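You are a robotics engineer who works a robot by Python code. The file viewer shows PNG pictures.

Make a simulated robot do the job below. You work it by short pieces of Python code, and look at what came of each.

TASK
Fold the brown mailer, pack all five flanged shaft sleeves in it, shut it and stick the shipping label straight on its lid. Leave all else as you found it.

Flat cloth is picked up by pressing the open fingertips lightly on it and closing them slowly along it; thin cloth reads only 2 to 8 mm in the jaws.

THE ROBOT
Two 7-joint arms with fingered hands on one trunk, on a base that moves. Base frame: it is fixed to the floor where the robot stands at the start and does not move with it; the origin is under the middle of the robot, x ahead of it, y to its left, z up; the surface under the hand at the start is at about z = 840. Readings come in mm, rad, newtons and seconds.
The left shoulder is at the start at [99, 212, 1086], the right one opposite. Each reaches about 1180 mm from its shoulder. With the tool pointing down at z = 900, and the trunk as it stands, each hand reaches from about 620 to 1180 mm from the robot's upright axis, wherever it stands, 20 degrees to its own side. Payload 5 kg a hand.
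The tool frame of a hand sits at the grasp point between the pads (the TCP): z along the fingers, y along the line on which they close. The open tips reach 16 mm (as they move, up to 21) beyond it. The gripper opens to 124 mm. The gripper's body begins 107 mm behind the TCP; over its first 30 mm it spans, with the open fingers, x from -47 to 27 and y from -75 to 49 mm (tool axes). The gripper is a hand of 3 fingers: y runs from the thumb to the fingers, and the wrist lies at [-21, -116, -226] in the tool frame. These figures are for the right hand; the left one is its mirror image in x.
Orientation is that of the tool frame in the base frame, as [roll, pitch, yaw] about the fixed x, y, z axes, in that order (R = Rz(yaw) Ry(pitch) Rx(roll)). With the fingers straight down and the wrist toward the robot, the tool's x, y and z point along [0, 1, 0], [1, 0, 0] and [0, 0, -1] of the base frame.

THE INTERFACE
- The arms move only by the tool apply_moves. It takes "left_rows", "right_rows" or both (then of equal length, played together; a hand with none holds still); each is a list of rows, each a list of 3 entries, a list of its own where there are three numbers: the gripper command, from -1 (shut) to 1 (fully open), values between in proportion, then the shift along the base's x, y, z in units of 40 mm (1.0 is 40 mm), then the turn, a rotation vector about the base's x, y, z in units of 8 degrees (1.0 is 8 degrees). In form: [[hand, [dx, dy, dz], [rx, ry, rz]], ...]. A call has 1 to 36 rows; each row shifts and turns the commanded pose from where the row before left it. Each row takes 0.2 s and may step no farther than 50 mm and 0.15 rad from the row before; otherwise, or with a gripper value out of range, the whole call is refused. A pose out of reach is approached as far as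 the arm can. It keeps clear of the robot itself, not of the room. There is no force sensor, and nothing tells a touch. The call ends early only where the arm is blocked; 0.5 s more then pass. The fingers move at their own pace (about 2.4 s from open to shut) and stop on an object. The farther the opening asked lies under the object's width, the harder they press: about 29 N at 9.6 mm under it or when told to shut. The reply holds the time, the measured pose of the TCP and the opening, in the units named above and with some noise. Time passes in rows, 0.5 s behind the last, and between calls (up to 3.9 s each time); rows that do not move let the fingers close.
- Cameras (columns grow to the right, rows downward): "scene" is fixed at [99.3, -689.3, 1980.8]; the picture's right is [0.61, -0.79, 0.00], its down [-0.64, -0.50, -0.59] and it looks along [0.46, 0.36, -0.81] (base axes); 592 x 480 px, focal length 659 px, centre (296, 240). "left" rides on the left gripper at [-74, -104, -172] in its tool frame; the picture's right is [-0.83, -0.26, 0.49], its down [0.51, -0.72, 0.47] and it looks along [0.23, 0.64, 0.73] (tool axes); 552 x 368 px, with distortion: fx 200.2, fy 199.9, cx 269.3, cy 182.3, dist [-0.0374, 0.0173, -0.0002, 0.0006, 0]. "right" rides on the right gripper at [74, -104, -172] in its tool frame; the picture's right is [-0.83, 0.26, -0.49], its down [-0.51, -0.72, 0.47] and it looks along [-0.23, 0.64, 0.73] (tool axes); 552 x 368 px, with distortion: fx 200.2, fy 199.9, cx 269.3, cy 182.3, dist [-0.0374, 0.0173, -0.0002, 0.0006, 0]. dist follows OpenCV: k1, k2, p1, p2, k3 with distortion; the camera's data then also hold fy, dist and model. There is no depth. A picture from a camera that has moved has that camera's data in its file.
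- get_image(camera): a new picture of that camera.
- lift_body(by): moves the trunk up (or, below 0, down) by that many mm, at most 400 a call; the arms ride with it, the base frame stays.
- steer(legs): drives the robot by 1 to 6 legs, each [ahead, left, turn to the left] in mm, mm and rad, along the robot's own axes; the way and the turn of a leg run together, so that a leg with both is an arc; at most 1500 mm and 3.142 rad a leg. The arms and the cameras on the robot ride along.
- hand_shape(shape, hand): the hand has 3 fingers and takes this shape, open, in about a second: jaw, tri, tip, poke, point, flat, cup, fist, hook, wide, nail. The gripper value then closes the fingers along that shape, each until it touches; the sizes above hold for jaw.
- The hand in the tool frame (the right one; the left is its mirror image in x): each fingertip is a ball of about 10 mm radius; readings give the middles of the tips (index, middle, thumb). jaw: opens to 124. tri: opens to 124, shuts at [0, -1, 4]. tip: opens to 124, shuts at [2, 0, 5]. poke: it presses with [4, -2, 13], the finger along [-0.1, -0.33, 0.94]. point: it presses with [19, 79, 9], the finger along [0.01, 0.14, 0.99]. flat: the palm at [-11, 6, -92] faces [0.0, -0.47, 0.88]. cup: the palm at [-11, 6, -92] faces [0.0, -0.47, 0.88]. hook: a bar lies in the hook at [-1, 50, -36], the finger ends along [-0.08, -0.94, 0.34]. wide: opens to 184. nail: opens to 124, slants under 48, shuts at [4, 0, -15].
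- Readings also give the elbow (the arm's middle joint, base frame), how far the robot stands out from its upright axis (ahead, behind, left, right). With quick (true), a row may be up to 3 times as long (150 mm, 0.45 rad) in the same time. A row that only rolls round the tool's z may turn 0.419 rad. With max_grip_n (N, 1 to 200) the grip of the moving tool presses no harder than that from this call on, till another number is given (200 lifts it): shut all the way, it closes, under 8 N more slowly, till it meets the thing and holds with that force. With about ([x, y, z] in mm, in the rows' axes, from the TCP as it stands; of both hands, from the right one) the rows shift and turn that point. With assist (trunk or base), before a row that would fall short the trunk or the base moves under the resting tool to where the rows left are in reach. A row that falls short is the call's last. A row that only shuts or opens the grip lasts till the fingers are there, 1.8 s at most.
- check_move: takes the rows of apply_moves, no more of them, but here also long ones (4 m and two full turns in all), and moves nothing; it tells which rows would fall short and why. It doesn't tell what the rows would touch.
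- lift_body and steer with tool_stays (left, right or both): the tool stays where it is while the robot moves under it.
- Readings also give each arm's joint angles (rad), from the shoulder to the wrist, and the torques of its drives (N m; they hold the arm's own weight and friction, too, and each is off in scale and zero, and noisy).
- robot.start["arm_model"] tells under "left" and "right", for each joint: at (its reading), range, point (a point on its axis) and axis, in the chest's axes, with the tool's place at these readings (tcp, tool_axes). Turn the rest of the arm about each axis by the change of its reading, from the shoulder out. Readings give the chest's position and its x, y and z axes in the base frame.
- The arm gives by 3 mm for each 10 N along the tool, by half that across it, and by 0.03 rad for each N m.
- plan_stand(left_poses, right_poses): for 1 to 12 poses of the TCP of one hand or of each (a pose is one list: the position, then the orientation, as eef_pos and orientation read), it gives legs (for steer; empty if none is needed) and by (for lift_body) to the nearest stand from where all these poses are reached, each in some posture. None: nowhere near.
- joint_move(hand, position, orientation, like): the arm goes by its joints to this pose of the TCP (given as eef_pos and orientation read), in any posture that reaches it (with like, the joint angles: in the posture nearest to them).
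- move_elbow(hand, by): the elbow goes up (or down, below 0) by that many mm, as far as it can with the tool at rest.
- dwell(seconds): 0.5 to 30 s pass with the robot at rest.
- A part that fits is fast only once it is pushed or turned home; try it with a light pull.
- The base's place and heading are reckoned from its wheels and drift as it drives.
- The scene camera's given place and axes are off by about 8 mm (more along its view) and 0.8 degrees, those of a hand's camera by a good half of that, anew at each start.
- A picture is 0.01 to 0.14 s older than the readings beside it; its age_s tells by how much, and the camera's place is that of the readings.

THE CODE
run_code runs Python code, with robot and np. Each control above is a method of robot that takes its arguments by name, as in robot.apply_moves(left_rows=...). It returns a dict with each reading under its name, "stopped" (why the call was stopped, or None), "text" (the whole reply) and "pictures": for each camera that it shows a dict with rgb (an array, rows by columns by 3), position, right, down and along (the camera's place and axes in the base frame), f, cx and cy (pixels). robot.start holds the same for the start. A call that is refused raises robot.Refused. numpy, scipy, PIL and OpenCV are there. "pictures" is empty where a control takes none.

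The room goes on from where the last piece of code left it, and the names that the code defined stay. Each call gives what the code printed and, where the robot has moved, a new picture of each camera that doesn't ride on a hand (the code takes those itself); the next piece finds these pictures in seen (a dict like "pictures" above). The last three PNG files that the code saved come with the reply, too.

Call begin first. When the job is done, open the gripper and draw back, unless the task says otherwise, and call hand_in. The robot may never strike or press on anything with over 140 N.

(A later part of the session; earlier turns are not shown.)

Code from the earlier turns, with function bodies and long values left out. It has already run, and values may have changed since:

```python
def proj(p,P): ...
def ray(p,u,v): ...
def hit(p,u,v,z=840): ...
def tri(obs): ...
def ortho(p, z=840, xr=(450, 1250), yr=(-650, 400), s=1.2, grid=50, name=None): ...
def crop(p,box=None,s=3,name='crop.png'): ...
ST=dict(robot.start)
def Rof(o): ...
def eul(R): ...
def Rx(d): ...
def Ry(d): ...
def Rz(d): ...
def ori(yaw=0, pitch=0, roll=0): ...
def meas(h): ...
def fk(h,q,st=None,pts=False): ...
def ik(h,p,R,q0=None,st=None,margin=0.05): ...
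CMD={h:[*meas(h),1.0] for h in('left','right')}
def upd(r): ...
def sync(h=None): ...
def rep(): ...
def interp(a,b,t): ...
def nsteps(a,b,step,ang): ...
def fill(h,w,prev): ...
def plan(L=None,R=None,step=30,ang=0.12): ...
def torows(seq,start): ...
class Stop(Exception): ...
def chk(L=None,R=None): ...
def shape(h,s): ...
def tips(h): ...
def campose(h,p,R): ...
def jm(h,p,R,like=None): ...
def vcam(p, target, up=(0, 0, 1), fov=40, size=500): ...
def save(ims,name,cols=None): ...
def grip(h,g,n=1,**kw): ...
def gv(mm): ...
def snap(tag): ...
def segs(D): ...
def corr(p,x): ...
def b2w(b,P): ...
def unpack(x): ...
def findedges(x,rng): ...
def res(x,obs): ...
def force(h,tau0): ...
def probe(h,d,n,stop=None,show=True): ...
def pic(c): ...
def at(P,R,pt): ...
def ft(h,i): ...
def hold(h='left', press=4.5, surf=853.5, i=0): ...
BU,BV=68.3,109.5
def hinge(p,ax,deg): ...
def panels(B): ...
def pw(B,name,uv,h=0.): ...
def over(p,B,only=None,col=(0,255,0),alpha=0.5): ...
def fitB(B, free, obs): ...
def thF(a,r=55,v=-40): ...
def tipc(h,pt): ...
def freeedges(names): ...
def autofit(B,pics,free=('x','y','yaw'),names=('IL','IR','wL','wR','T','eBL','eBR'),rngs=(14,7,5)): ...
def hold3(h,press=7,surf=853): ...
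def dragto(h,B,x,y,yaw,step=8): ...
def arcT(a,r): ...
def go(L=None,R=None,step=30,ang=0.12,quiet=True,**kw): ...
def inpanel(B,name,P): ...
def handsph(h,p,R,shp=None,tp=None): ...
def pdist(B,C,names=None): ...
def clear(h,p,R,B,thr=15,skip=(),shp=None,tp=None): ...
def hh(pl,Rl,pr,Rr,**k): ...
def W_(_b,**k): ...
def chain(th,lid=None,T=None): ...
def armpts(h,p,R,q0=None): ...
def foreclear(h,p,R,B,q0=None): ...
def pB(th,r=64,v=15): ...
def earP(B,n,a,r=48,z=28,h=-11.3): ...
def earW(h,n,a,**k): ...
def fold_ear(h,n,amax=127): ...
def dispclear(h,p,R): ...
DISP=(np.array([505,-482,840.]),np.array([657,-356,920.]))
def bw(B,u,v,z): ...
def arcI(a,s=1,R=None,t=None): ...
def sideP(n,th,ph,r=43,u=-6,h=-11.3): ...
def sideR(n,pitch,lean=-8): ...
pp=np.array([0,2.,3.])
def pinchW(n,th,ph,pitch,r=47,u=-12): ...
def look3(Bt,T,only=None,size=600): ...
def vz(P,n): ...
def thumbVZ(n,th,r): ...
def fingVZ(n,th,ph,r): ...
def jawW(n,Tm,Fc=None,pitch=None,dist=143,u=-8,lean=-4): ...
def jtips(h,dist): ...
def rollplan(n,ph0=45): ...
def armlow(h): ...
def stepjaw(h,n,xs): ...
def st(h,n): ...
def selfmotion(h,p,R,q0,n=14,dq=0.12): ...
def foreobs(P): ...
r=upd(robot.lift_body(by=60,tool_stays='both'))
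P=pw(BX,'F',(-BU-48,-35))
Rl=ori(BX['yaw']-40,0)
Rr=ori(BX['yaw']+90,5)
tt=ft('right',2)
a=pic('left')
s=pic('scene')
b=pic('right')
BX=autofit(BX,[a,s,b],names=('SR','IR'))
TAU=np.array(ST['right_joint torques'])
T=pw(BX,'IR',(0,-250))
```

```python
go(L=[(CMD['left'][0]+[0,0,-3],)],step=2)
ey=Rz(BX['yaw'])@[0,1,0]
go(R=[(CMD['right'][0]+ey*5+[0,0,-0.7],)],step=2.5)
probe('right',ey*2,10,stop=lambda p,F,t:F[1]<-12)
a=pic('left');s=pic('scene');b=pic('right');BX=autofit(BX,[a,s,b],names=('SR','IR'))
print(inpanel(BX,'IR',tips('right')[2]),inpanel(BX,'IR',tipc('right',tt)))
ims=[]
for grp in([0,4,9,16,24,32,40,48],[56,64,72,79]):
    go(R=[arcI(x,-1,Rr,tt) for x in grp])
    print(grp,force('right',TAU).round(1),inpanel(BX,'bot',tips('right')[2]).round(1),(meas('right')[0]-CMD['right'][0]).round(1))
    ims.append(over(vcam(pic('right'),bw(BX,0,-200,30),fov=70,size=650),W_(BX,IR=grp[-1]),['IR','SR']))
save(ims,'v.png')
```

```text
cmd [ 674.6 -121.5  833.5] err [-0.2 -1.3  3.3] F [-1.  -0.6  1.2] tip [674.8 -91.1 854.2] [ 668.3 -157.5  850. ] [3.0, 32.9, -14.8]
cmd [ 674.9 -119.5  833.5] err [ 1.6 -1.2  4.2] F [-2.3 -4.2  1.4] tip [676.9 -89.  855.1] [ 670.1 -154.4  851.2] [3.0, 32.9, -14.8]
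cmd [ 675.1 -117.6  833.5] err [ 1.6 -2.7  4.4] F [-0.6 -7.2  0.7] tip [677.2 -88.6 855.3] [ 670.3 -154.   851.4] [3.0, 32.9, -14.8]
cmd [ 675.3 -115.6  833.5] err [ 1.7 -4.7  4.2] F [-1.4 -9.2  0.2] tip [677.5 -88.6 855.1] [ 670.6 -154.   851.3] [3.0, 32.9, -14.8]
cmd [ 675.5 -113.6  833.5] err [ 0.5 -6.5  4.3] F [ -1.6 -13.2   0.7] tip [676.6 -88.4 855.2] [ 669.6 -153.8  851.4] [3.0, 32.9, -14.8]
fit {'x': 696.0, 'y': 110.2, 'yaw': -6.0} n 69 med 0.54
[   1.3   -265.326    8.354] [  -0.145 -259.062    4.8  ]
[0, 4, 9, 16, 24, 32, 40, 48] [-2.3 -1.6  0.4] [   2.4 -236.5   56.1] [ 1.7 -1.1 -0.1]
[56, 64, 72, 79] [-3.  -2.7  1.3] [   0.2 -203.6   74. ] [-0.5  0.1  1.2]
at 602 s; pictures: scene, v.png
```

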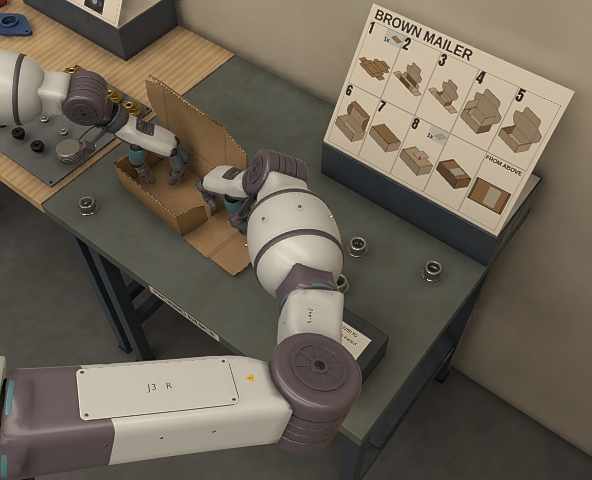

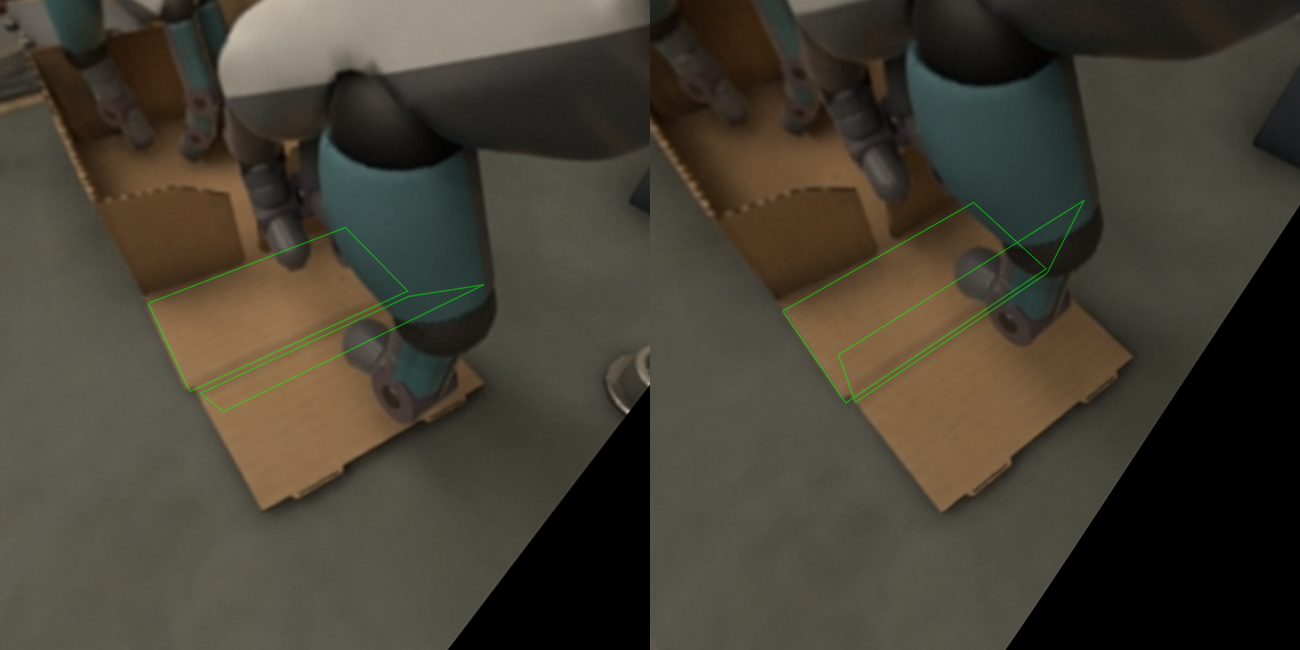

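```python
go(R=[(at(pw(BX,'IR',(0,-280),70),Rr,tt),Rr),(at(pw(BX,'IR',(0,-276),25),Rr,tt),Rr)],step=20)
a=pic('left');s=pic('scene');b=pic('right');BX=autofit(BX,[a,s,b],names=('SR',));Bt=autofit(W_(BX,IR=5),[a,s,b],free=('IR',),names=('IR',))
go(R=[(at(pw(BX,'IR',(0,-274),12),Rr,tt),Rr)],step=10)
TAU=np.array(ST['right_joint torques'])
go(R=[(at(pw(BX,'IR',(0,-274),3.5),Rr,tt),Rr)],step=2);print(force('right',TAU).round(1),tips('right').round(1))
go(R=[(CMD['right'][0]+ey*5,)],step=2.5)
probe('right',ey*2,10,stop=lambda p,F,t:F[1]<-17)
print(inpanel(BX,'IR',tips('right')[2]),inpanel(BX,'IR',tipc('right',tt)))
T=pw(BX,'IR',(0,-255))
save([over(vcam(pic('right'),T,fov=45,size=700),BX),vcam(pic('left'),T,fov=20,size=700)],'v.png')
```

```text
fit {'x': 693.0, 'y': 101.3, 'yaw': -5.1} n 24 med 0.38
fit {'IR': 15.7} n 22 med 0.87
[-2.4 -0.8  9.8] [[ 675.8 -105.4  854.5]
 [ 687.1 -146.3  893.5]
 [ 668.6 -170.   851. ]]
cmd [ 676.1 -130.8  832.2] err [ 0.3 -0.1  5.7] F [-0.5 -1.   1.2] tip [676.9 -99.2 855.3] [ 669.6 -164.2  850.7] [3.0, 32.9, -14.8]
cmd [ 676.3 -128.8  832.2] err [ 0.1 -0.4  4.4] F [-0.1  0.  -0.7] tip [676.8 -97.5 854.1] [ 670.  -163.3  851. ] [3.0, 32.9, -14.8]
cmd [ 676.5 -126.8  832.2] err [-0.3 -1.   5.2] F [ 0.1 -0.9 -0.5] tip [676.6 -96.1 854.9] [ 669.8 -161.9  851.8] [3.0, 32.9, -14.8]
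cmd [ 676.7 -124.8  832.2] err [ 0.3 -0.2  5.5] F [-1.3  0.1 -0.3] tip [677.4 -93.3 855.2] [ 669.8 -158.9  851.3] [3.0, 32.9, -14.8]
cmd [ 676.9 -122.8  832.2] err [ 0.4 -1.5  4.3] F [-1.  -0.2  0. ] tip [677.7 -92.6 853.9] [ 671.8 -158.8  850.4] [3.0, 32.9, -14.8]
cmd [ 677.1 -120.9  832.2] err [ 1.6 -2.2  3.9] F [-0.8  0.5 -0.5] tip [679.1 -91.4 853.5] [ 673.2 -157.6  850. ] [3.0, 32.9, -14.8]
cmd [ 677.3 -118.9  832.2] err [ 0.3 -0.1  4.7] F [-0.2 -0.2 -1.5] tip [678.1 -87.3 854.3] [ 672.  -153.4  850.8] [3.0, 32.9, -14.8]
cmd [ 677.5 -116.9  832.2] err [ 0.4 -1.6  4.6] F [ 1.3 -3.7  1.1] tip [678.3 -86.8 854.2] [ 671.4 -152.5  850. ] [3.0, 32.9, -14.8]
cmd [ 677.7 -114.9  832.2] err [ 0.4 -4.1  5.5] F [ 0.5 -7.1  2.6] tip [678.5 -87.2 855.1] [ 671.1 -153.5  851.7] [3.0, 32.9, -14.8]
cmd [ 677.9 -112.9  832.2] err [-0.  -5.8  4.8] F [-0.3 -9.8  2.5] tip [678.4 -86.9 854.3] [ 670.9 -153.1  851.1] [3.0, 32.9, -14.8]
[   0.556 -255.391    8.114] [   0.349 -249.002    3.5  ]
at 613 s; pictures: scene, v.png
```

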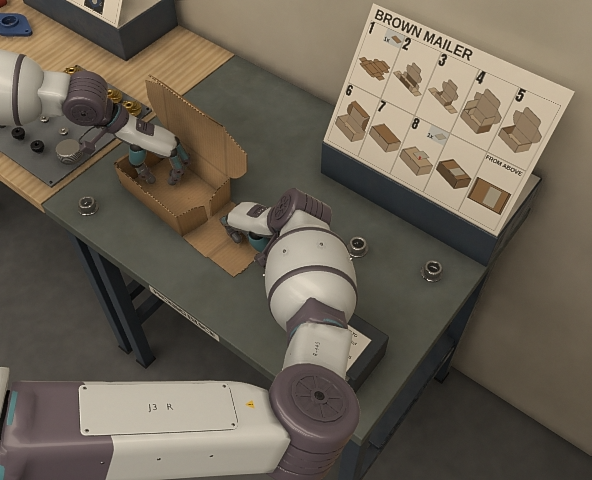

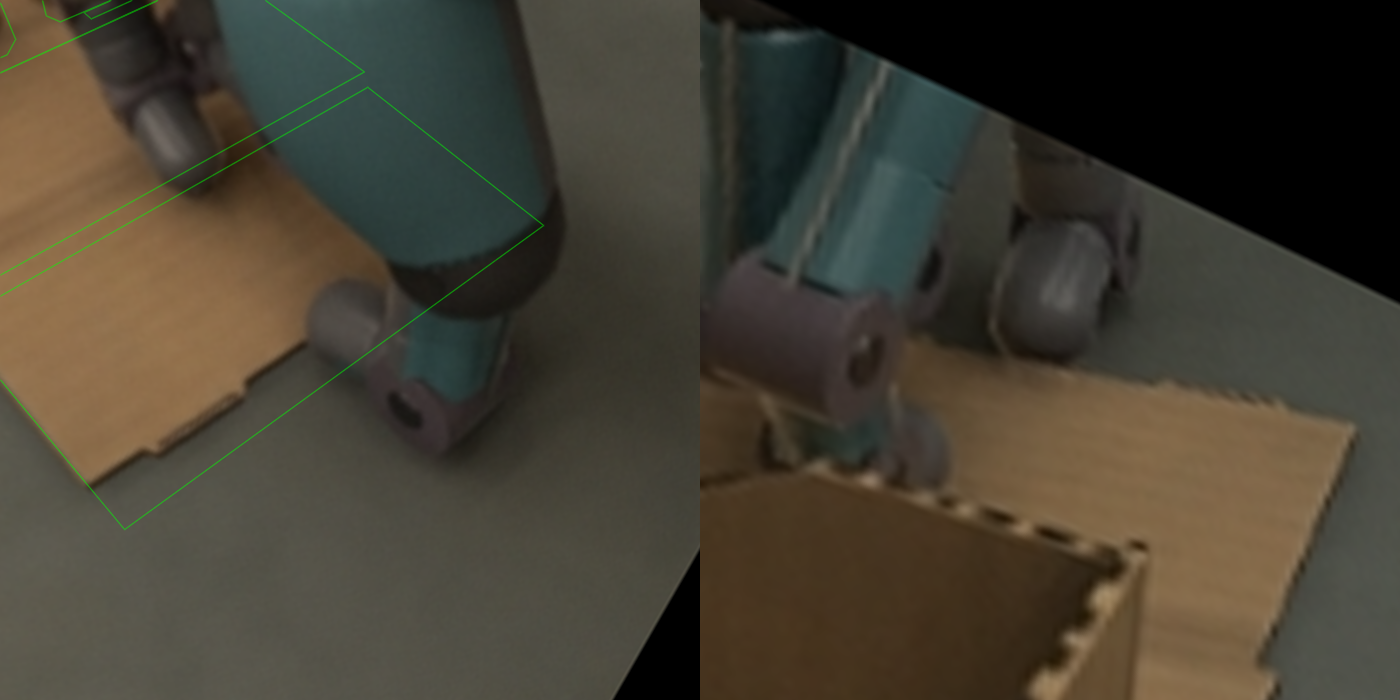

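```python
a=pic('left');s=pic('scene');b=pic('right');BX=autofit(W_(BX,x=696,y=110.2,yaw=-6),[a,s,b],names=('SR','IR'))
probe('right',ey*2,5,stop=lambda p,F,t:F[1]<-16)
q=inpanel(BX,'IR',tips('right')[2]);qc=inpanel(BX,'IR',tipc('right',tt));print(q,qc)
r0=-qc[1]-8-184
def arcR(a): r=r0+0.025*a;return (at(bw(BX,0,-(184+r*np.cos(np.radians(a))+8),r*np.sin(np.radians(a))+5.5),Rr,tt),Rr)
ims=[]
for grp in([0,4,8],[13,19,25],[32,40,48],[56,64,72,79]):
    go(R=[arcR(x) for x in grp]);F=force('right',TAU);e=meas('right')[0]-CMD['right'][0]
    print(grp,F.round(1),inpanel(BX,'bot',tips('right')[2]).round(1),e.round(1))
    ims.append(over(vcam(pic('right'),bw(BX,0,-220,30),fov=60,size=480),W_(BX,IR=grp[-1]),['IR','SR']))
    if np.hypot(F[1],F[2])<4.5: print('lost');break
save(ims,'v.png')
```

```text
fit {'x': 696.2, 'y': 112.9, 'yaw': -5.7} n 72 med 0.21
cmd [ 678.1 -110.9  832.2] err [-0.1 -7.5  4.8] F [-1.4 -3.9  0.1] tip [678.6 -86.6 854.3] [ 670.9 -154.   850.6] [3.0, 32.9, -14.8]
cmd [ 678.3 -108.9  832.2] err [-0.4 -9.3  4.6] F [-1.3 -6.5  0.7] tip [678.4 -86.4 854.1] [ 670.8 -153.8  850.4] [3.0, 32.9, -14.8]
cmd [ 678.5 -106.9  832.2] err [ 2.2 -7.5  4. ] F [-1.1 -4.4 -2.2] tip [681.3 -82.6 853.6] [ 674.  -148.6  849.6] [3.0, 32.9, -14.8]
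cmd [ 678.7 -104.9  832.2] err [ 1.6 -7.   5. ] F [-0.2 -4.5  0.2] tip [679.9 -80.9 855.1] [ 673.3 -147.8  850.5] [3.8, 32.1, -15.5]
cmd [ 678.9 -103.   832.2] err [ 1.9 -8.9  4.7] F [-1.3 -9.  -0.6] tip [680.5 -80.9 854.8] [ 673.7 -147.8  850.2] [3.8, 32.1, -15.5]
[   3.549 -261.615    7.207] [   0.959 -250.846    3.5  ]
[0, 4, 8] [ -1.1 -18.    1.6] [   3.3 -260.3   12.4] [ 1.7 -8.7 -0.4]
[13, 19, 25] [-1.3 -0.1  1.7] [  -1.1 -248.    30. ] [-0.9 -2.1  0.4]
lost
at 619 s; pictures: scene, v.png
```

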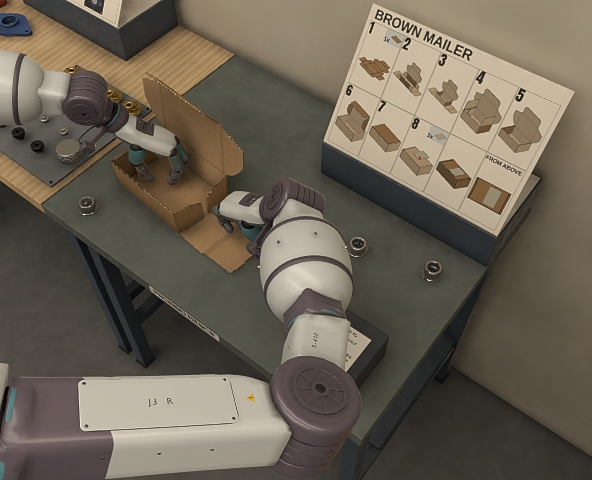

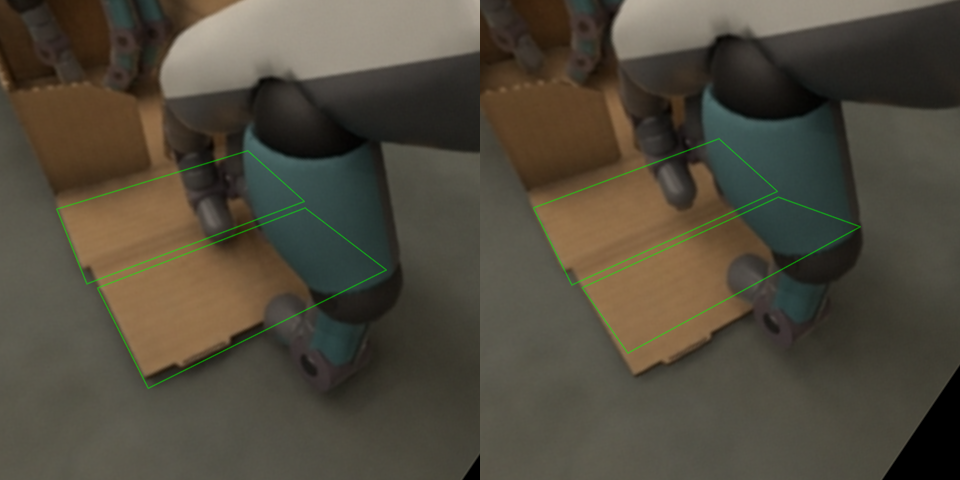

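```python
go(R=[(CMD['right'][0]-ey*35+[0,0,20],)],step=20)
a=pic('left');s=pic('scene');b=pic('right');BX=autofit(W_(BX,y=119),[a,s,b],names=('SR','IR'));st('left','L')
ey=Rz(BX['yaw'])@[0,1,0]
Rr=ori(BX['yaw']+72,8)
go(R=[(at(pw(BX,'IR',(-2,-276),30),Rr,tt),Rr),(at(pw(BX,'IR',(-2,-275),12),Rr,tt),Rr)],step=10)
TAU=np.array(ST['right_joint torques'])
go(R=[(at(pw(BX,'IR',(-2,-275),3.5),Rr,tt),Rr)],step=2);print(force('right',TAU).round(1),tips('right').round(1))
go(R=[(CMD['right'][0]+ey*5,)],step=2.5)
for k in range(9):
    go(R=[(CMD['right'][0]+ey*2,)]);F=force('right',TAU);print(F.round(1),inpanel(BX,'IR',tips('right')[2]).round(1))
    if F[1]<-13:break
T=pw(BX,'IR',(0,-255))
save([over(vcam(pic('right'),T,fov=45,size=700),BX),vcam(pic('left'),T,fov=20,size=700)],'v.png')
```

```text
fit {'x': 697.7, 'y': 123.0, 'yaw': -5.6} n 82 med 0.4
op 30.7 thumb [56.  12.7] fing [16.1 12.9] [31.6 11.1] err [ 1.7  1.1 19.1] [[-8.2, 18.9, 2.5], [15.2, 22.3, 4.5], [4.9, -26.9, 3.4]]
[-1.7 -2.3  8.6] [[ 692.7  -90.3  857.3]
 [ 691.3 -134.   893.7]
 [ 667.9 -148.9  850. ]]
[-1.5 -4.5  9.3] [   0.2 -268.6    8.2]
[-1.  -6.7  9.3] [  -1.2 -267.9    6.9]
[-0.9 -8.8  8.7] [  -0.9 -266.     7.3]
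[ -2.2 -12.6   9.7] [  -0.8 -265.9    7.1]
[ -3.7 -16.7  11.8] [  -1.  -265.4    7.5]
at 627 s; pictures: scene, v.png
```

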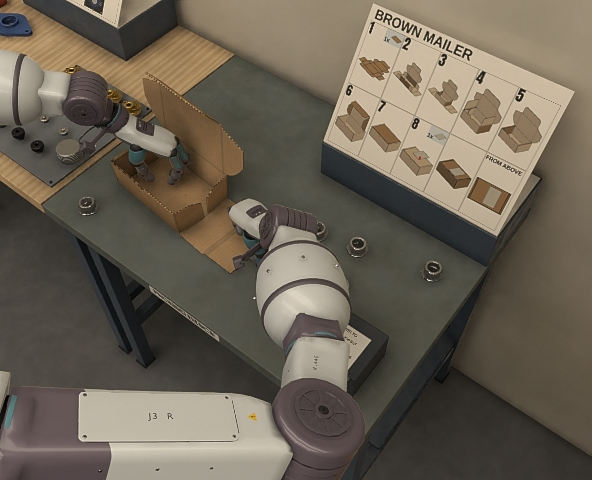

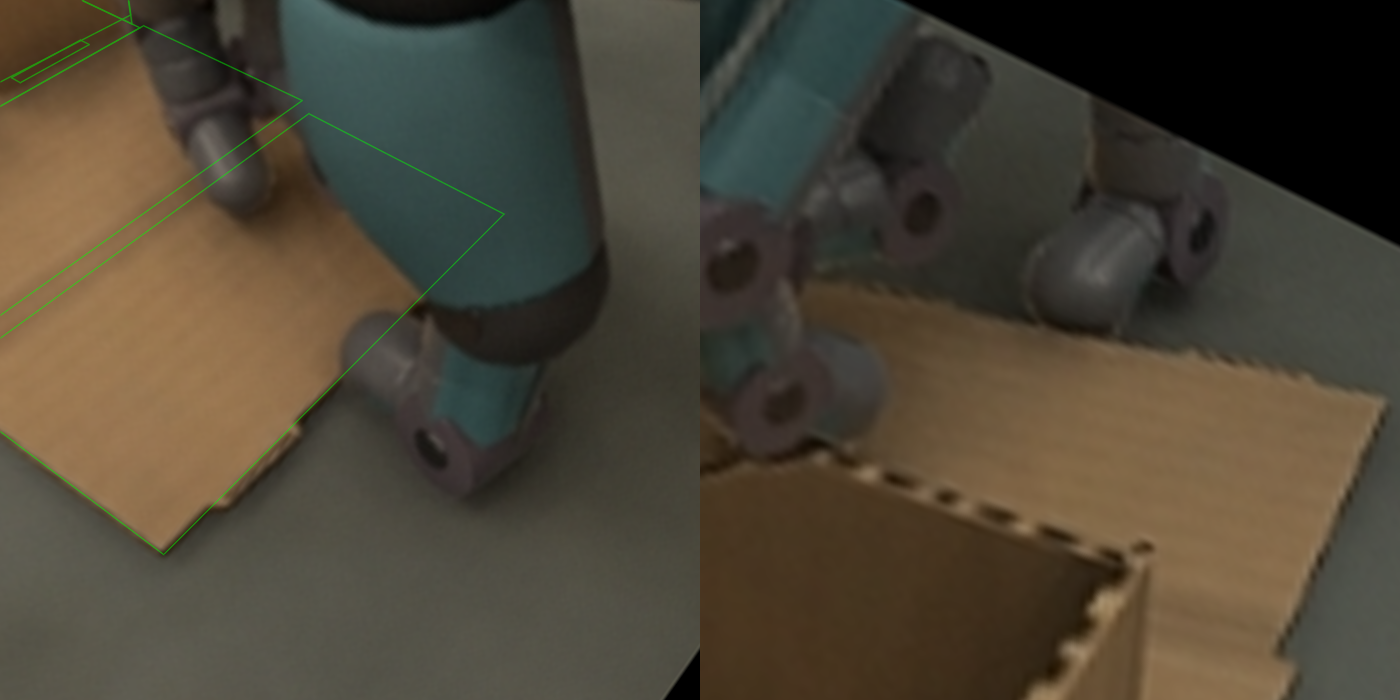

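```python
print(BX); print(tt, r0 if 'r0' in globals() else None)
rep()
```

```text
{'x': 697.7, 'y': 123.0, 'yaw': -5.6, 'F': 88, 'T': 36, 'B': 85.4, 'lid': 0, 'eBL': 90, 'eFL': 90, 'eBR': 85, 'eFR': 85, 'IL': 180, 'SL': 90}
[  3.  -33.  -17.2] 58.845657448857594
L [701.4 157.1 858.7] err [ 1.6  0.8 19.1] ang [ 1.1 -0.  -0.4] open 31.2 q [ 1.31  0.85 -1.48  1.66  1.19 -0.7   0.04]
R [ 687.8 -108.8  839.8] err [ 0.7 -4.2  5.7] ang [-0.6 -0.1  0.1] open 45.6 q [ 1.27  0.8  -1.49  1.57  1.65 -0.59 -0.64]
at 627 s; pictures: none, as the robot has not moved
```

```python
r0=-inpanel(BX,'IR',tipc('right',tt))[1]-8-184
print('r0',r0, force('right',TAU).round(1))
go(R=[arcR(a) for a in [0,4,9,16,24,32,40,48]],step=30)
print(force('right',TAU).round(1), vz(tipc('right',tt),'R').round(1))
ps=pic('scene');pr=pic('right');pl=pic('left')
save([over(pr,BX,None),over(pl,BX,None)],'a.png',2)
```

```text
r0 68.00000000000006 [ -3.7 -16.7  11.8]
[ -4.9 -10.6   9.3] [238.3  56.9]
at 630 s; pictures: scene, a.png
```

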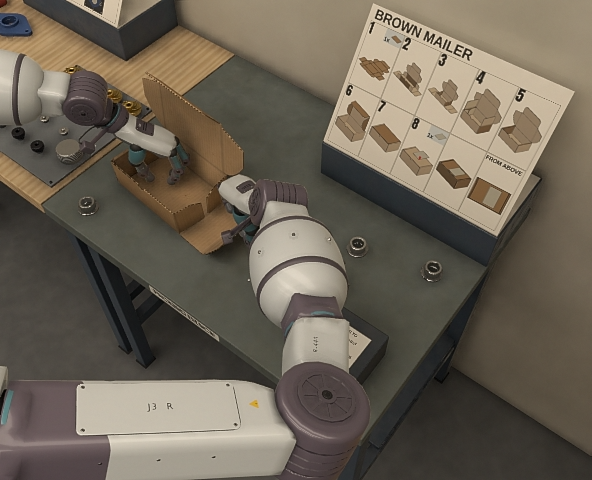

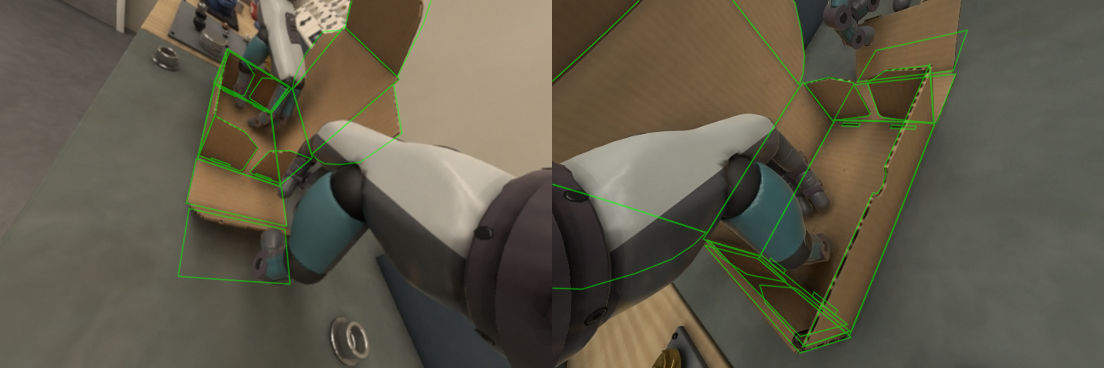

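```python
go(R=[arcR(a) for a in [56,64,72,79]],step=30)
print(force('right',TAU).round(1), vz(tipc('right',tt),'R').round(1))
pr=pic('right');pl=pic('left')
save([over(pr,W_(BX,IR=82),None),over(pl,W_(BX,IR=82),None)],'a.png',2)
```

```text
[-0.7 -4.  -0.4] [205.4  74.2]
at 631 s; pictures: scene, a.png
```

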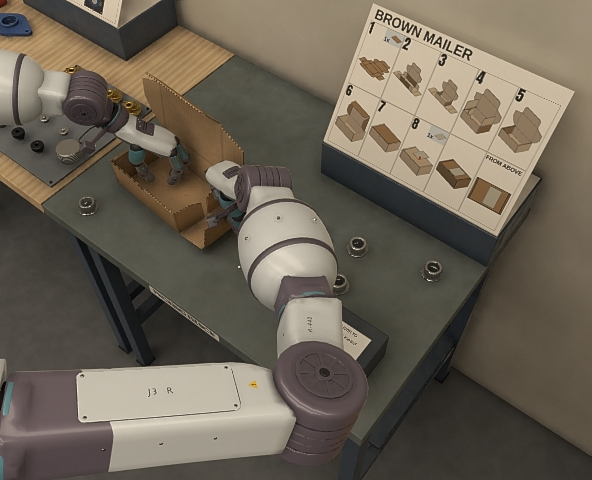

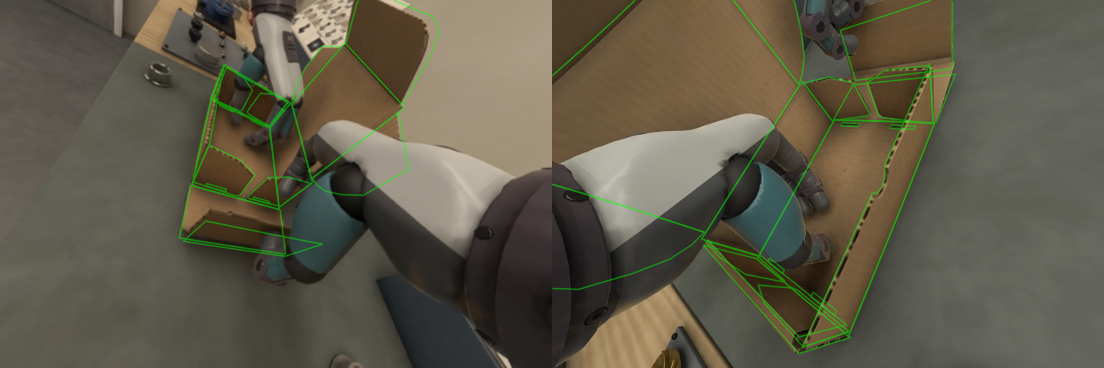

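```python
save([vcam(pr,bw(BX,0,-170,30),fov=50,size=600),vcam(pl,bw(BX,0,-170,30),fov=50,size=600)] if False else [pr['rgb']],'b.png',1)
out=Rz(BX['yaw'])@np.array([0,-1,0.])
p=CMD['right'][0].copy()
go(R=[(p+[0,0,12],),(p+[0,0,12]+30*out,),(p+[0,0,57]+30*out,)],step=20)
pr=pic('right');pl=pic('left');ps=pic('scene')
save([over(pr,W_(BX,IR=54),None),over(pl,W_(BX,IR=54),None)],'a.png',2)
```

```text
at 633 s; pictures: scene, b.png, a.png
```

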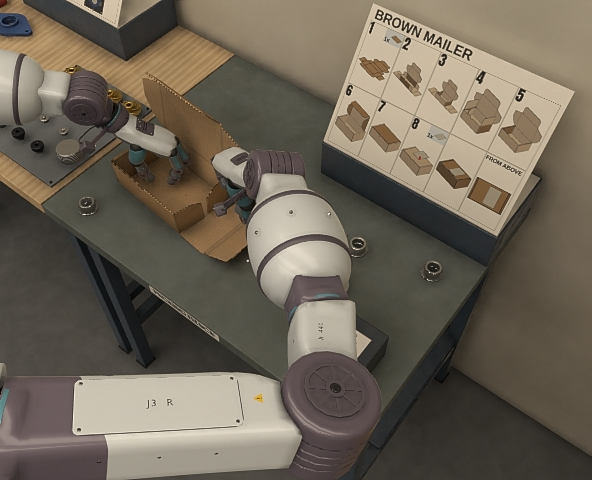

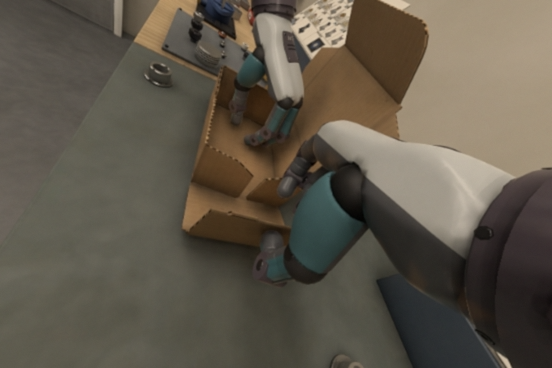

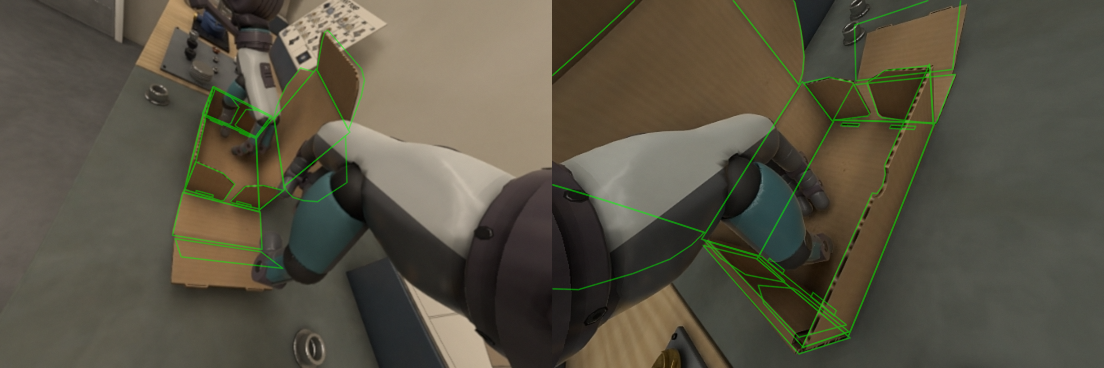

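```python
T=bw(BX,0,-190,20)
ims=[]
for a in (30,42):
    ims+= [over(vcam(pr,T,fov=55,size=500),W_(BX,IR=a),['SR','IR']),over(vcam(ps,T,fov=12,size=500),W_(BX,IR=a),['SR','IR']),over(vcam(pl,T,fov=40,size=500),W_(BX,IR=a),['SR','IR'])]
save(ims,'a.png',3)
b=autofit(W_(BX,IR=35,SR=0),[pr,pl,ps],free=('SR','IR'),names=('SR','IR'))
```

```text
fit {'SR': -1.9, 'IR': 32.0} n 76 med 0.37
at 633 s; pictures: a.png
```

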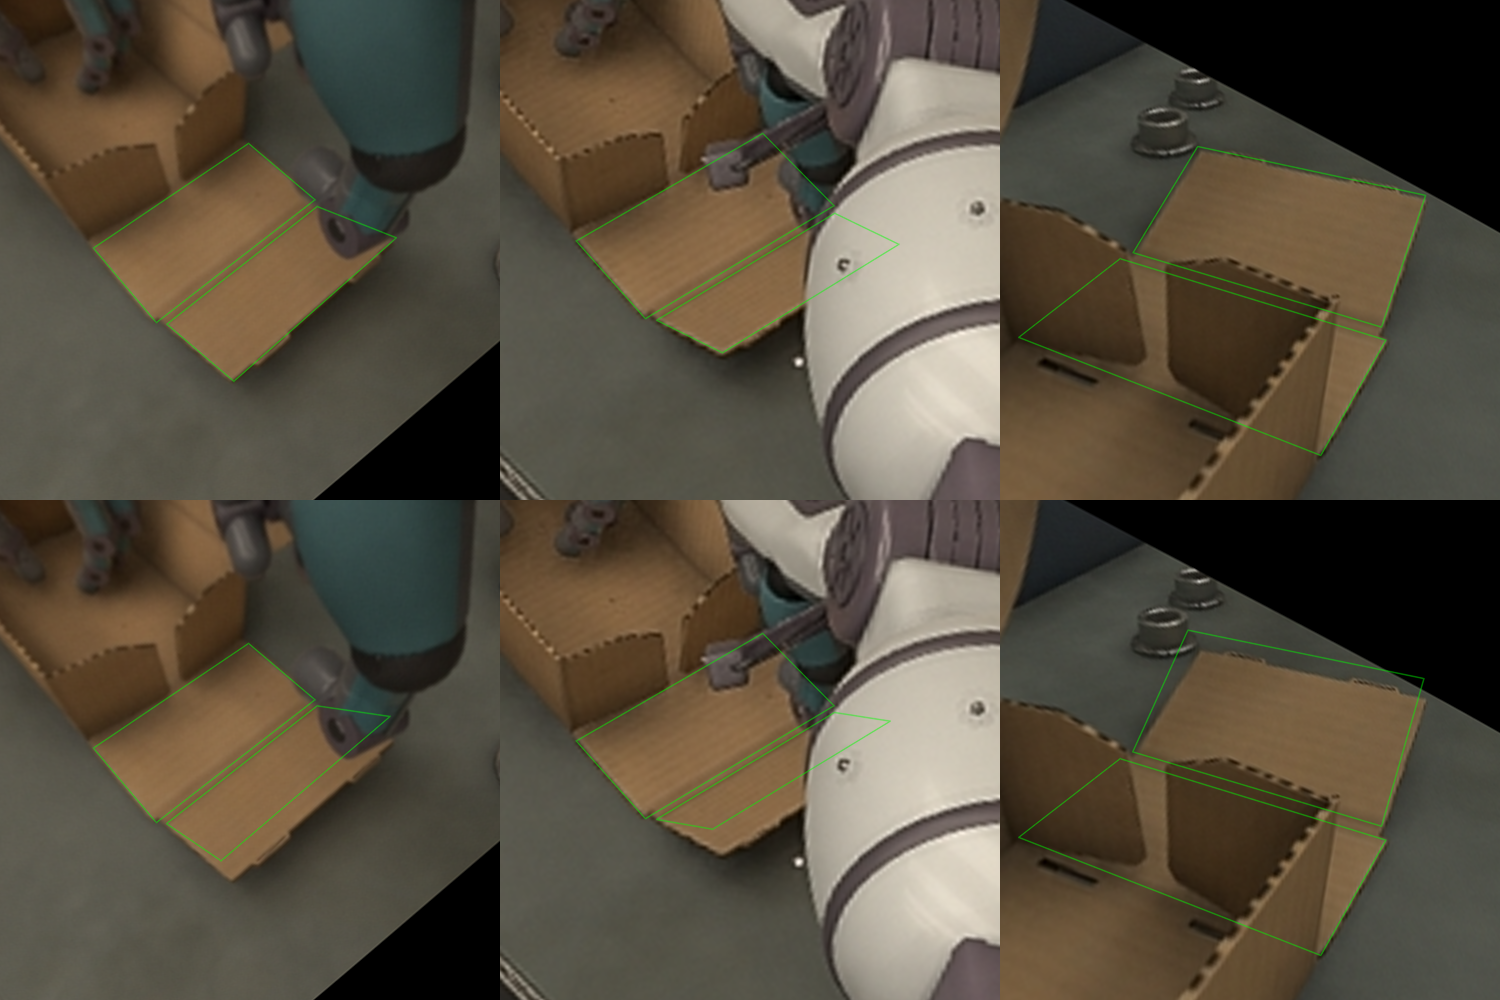

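```python
print(pp,DISP)
print(armlow('right'))
```

```text
[0. 2. 3.] (array([ 505., -482.,  840.]), array([ 657., -356.,  920.]))
low 1113 at [ 652. -221.] elbow [ 351. -539. 1239.] disp 203
at 633 s; pictures: none, as the robot has not moved
```

```python
BX=W_(BX,SR=0,IR=31)
p=CMD['right'][0].copy()
go(R=[(p+[0,0,25]+20*out,)],step=25)
shape('right','jaw')
grip('right',gv(36))
n='R';h='right'
R30=sideR(n,30)
fl=Rz(BX['yaw'])@np.array([0,-np.cos(np.radians(31)),np.sin(np.radians(31))])
P1=pinchW(n,0,45,30)[0]
for p,R in [(P1+55*fl,R30),(P1,R30),pinchW(n,0,55,30),pinchW(n,45,42,2),pinchW(n,90,43,-19)]:
    print(p.round(0),dispclear(h,p,R),foreclear(h,p,R,BX),hh(CMD['left'][0],CMD['left'][1],p,R))
print(clear(h,P1+55*fl,R30,BX),clear(h,P1,R30,BX))
A_,B_,C_=rollplan(n,45)
for x in A_+B_[-1:]+C_[::3]:
    p,R,g=x[2][0];print(x[0],x[1],round(x[2][1]),p.round(0),dispclear(h,p,R),foreclear(h,p,R,BX),hh(CMD['left'][0],CMD['left'][1],p,R))
```

```text
right jaw 116.3 [[8.4, 71.1, 3.8], [-15.8, 63.4, 5.8], [1.0, -69.9, 3.2]]
[ 659. -145.  908.] (69, array([ 262., -567., 1144.])) e0.000 fore-IR:229 low 989 palm/t1:222
[664. -98. 880.] (51, array([ 279., -539., 1120.])) e0.001 fore-IR:174 low 961 f0/t1:174
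[664. -91. 886.] (59, array([ 282., -537., 1121.])) e0.001 fore-IR:172 low 967 f0/t1:168
[669. -42. 949.] (210, array([ 377., -509., 1236.])) e0.000 fore-wR:164 low 1113 palm/f1:107
[678.  48. 958.] (293, array([ 464., -377., 1282.])) e0.000 fore-T:74 low 1151 palm/f1:17
[] ['th-IR:5', 't2-IR:2']
50 45 45 [671. -33. 983.] (82, array([ 291., -512., 1099.])) e0.000 fore-IR:176 low 998 palm/t1:124
50 45 45 [675.   6. 938.] (49, array([ 299., -477., 1070.])) e0.000 fore-IR:117 low 959 palm/t1:74
52 45 45 [676.  23. 929.] (44, array([ 303., -464., 1063.])) e0.000 fore-IR:99 low 950 palm/t1:56
62 45 47 [676.  27. 938.] (44, array([ 302., -460., 1058.])) e0.000 fore-IR:99 low 949 palm/t1:54
72 45 49 [677.  32. 947.] (43, array([ 301., -455., 1054.])) e0.000 fore-IR:97 low 948 palm/t1:52
82 45 52 [677.  38. 956.] (38, array([ 298., -447., 1045.])) e0.000 fore-IR:92 low 942 palm/t1:51
91 45 54 [678.  45. 960.] (35, array([ 297., -439., 1038.])) e0.000 fore-IR:86 low 937 palm/t1:48
90 45 54 [678.  31. 941.] (22, array([ 291., -440., 1034.])) e0.000 fore-IR:80 low 923 palm/t1:53
90 52 52 [678.  29. 936.] (26, array([ 294., -446., 1040.])) e0.000 fore-IR:83 low 929 palm/t1:53
90 86 31 [680.  36. 919.] (97, array([ 344., -471., 1116.])) e0.001 fore-wR:106 low 997 palm/t1:41
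90 122 11 [680.  35. 900.] (157, array([ 392., -457., 1180.])) e0.000 fore-wR:84 low 1041 palm/f1:27
90 157 -2 [680.  26. 887.] (191, array([ 420., -432., 1209.])) e0.000 fore-T:72 low 1059 palm/f1:25
at 637 s; pictures: scene
```

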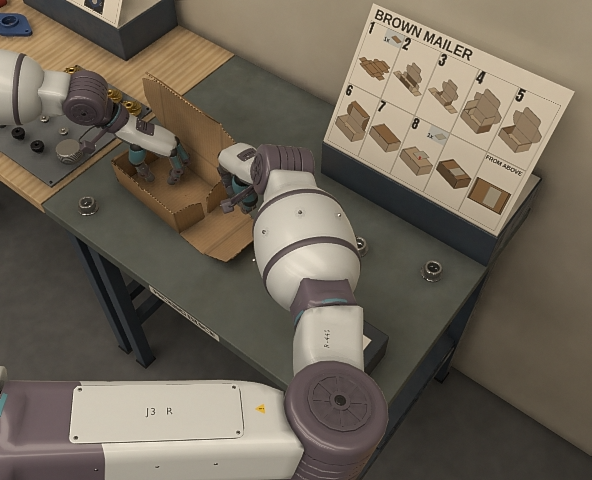

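```python
go(R=[(P1+55*fl+[0,0,30],R30),(P1+55*fl,R30)],step=25)
print(armlow(h))
go(R=[(P1,R30),pinchW(n,0,50,30),pinchW(n,0,55,30)],step=14)
print(armlow(h),vz(tips(h)[2],n).round(1),vz(tips(h)[0],n).round(1))
pr=pic('right');pl=pic('left');ps=pic('scene')
T=bw(BX,0,-190,20);a=45
save([over(vcam(pr,T,fov=55,size=500),W_(BX,IR=a),['SR','IR']),over(vcam(ps,T,fov=12,size=500),W_(BX,IR=a),['SR','IR']),over(vcam(pl,T,fov=40,size=500),W_(BX,IR=a),['SR','IR'])],'a.png',3)
```

```text
low 990 at [ 640. -356.] elbow [ 261. -567. 1142.] disp 70
low 967 at [ 645. -303.] elbow [ 283. -538. 1123.] disp 60 [238.8  26.3] [189.1  51.2]
at 641 s; pictures: scene, a.png
```

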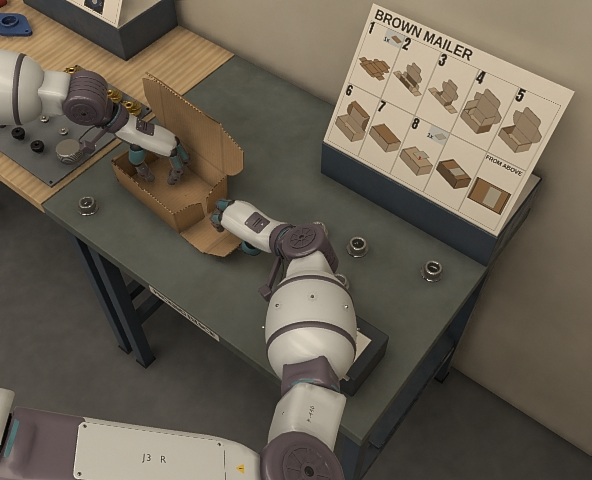

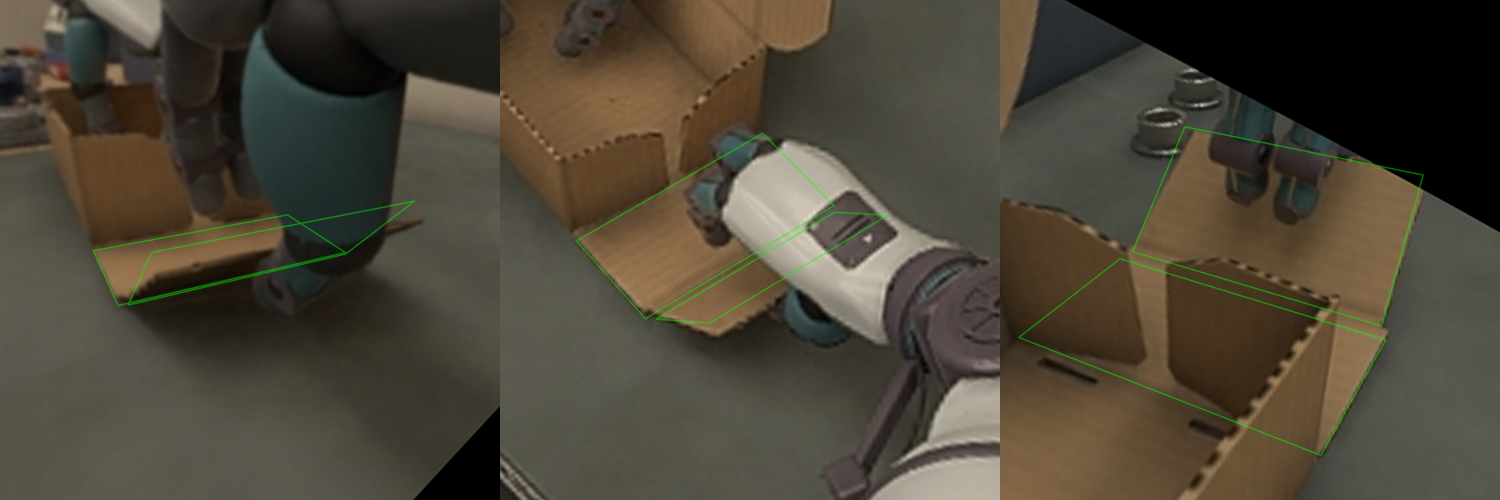

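```python
grip(h,-1,1,max_grip_n=12);print(ST['right_opening'])
PS=[(0,55,30),(7,53,27),(15,50,22),(30,45,12),(45,42,2),(60,40,-8),(72,41,-14),(82,42,-17),(90,43,-19)]
t0=np.array(ST['right_joint torques'])
go(R=[pinchW(n,*x) for x in PS[1:5]],step=14,ang=0.14)
print(ST['right_opening'],(meas(h)[0]-CMD[h][0]).round(1),armlow(h))
pr=pic('right');pl=pic('left');ps=pic('scene')
T=bw(BX,0,-150,50);Bt=W_(BX,SR=45,IR=42)
save([over(vcam(pr,T,fov=65,size=500),Bt,['SR','IR']),over(vcam(ps,T,fov=12,size=500),Bt,['SR','IR']),over(vcam(pl,T,fov=50,size=500),Bt,['SR','IR'])],'a.png',3)
```

```text
2.1
0.0 [ 0.5  2.9 -1.7] low 1112 at [ 646. -162.] elbow [ 380. -509. 1245.] disp 214
at 645 s; pictures: scene, a.png
```

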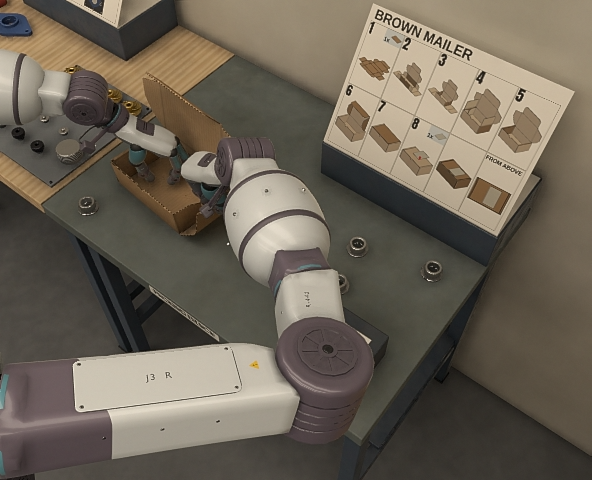

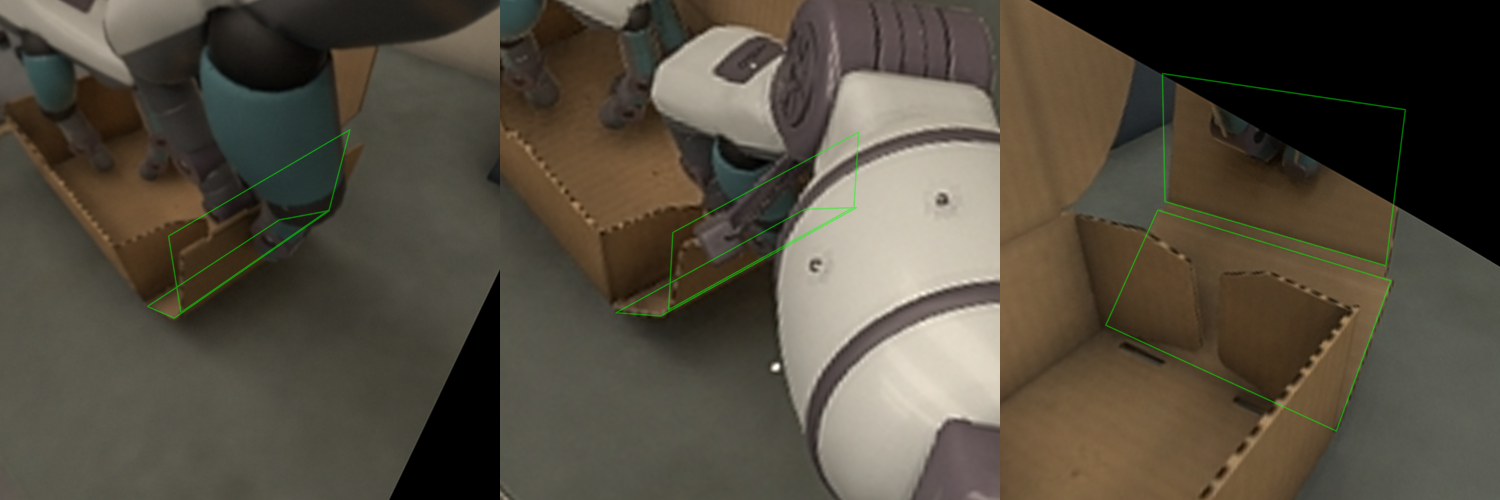

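```python
go(R=[pinchW(n,*x) for x in PS[5:]],step=14,ang=0.14)
print(ST['right_opening'],(meas(h)[0]-CMD[h][0]).round(1),armlow(h))
pr=pic('right');pl=pic('left');ps=pic('scene')
T=bw(BX,0,-120,50);Bt=W_(BX,SR=90,IR=43)
save([over(vcam(pr,T,fov=65,size=500),Bt,['SR','IR']),over(vcam(ps,T,fov=12,size=500),Bt,['SR','IR']),over(vcam(pl,T,fov=50,size=500),Bt,['SR','IR'])],'a.png',3)
```

```text
0.0 [1.2 3.4 1.5] low 1153 at [661.  19.] elbow [ 468. -372. 1291.] disp 301
at 647 s; pictures: scene, a.png
```

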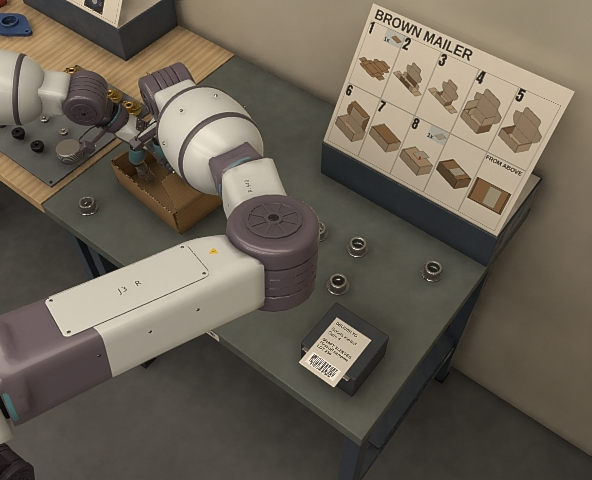

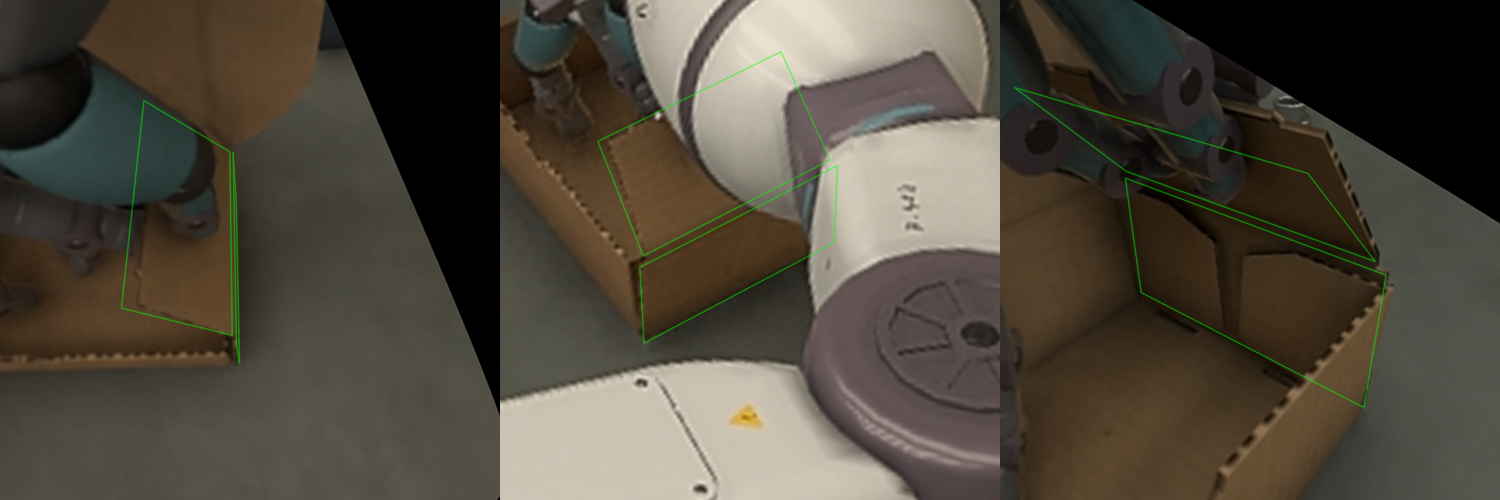

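```python
back=[(78,46,-17),(66,56,-17),(55,69,-18),(43,85,-19),(34,100,-20)]
for x in back+[(53,62,-13)]:
    p,R=pinchW(n,*x);print(x,p.round(0),hh(CMD['left'][0],CMD['left'][1],p,R),clear(h,p,R,W_(BX,SR=x[0],IR=x[1]),thr=8))
go(R=[pinchW(n,*x) for x in back],step=14,ang=0.14)
print(ST['right_opening'],(meas(h)[0]-CMD[h][0]).round(1),armlow(h))
pr=pic('right');pl=pic('left');ps=pic('scene')
T=bw(BX,0,-140,50);Bt=W_(BX,SR=34,IR=100)
save([over(vcam(pr,T,fov=65,size=500),Bt,['SR','IR']),over(vcam(ps,T,fov=12,size=500),Bt,['SR','IR']),over(vcam(pl,T,fov=50,size=500),Bt,['SR','IR'])],'a.png',3)
```

```text
(78, 46, -17) [676.  27. 961.] palm/f1:52 ['f0-IR:-10', 't0-IR:-10', 'f1-IR:-9', 't1-IR:-11', 't2-IR:8']
(66, 56, -17) [674.  10. 958.] palm/f1:63 ['f0-IR:-10', 't0-IR:-10', 'f1-IR:-8', 't1-IR:-11']
(55, 69, -18) [673.  -0. 950.] palm/f1:68 ['f0-IR:-10', 't0-IR:-10', 'f1-IR:-9', 't1-IR:-11', 't2-IR:8']
(43, 85, -19) [672.  -9. 938.] palm/f1:70 ['f0-IR:-11', 't0-IR:-10', 'f1-IR:-10', 't1-IR:-11', 't2-IR:8']
(34, 100, -20) [672. -13. 926.] palm/f1:66 ['f0-IR:-12', 't0-IR:-10', 'f1-IR:-11', 't1-IR:-11', 't2-IR:7']
(53, 62, -13) [672. -10. 952.] palm/f1:81 ['f0-IR:-9', 't0-IR:-10', 'f1-IR:-7', 't1-IR:-11']
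0.4 [-0.2  0.4  1.8] low 1123 at [654. -42.] elbow [ 447. -421. 1282.] disp 263
at 649 s; pictures: scene, a.png
```

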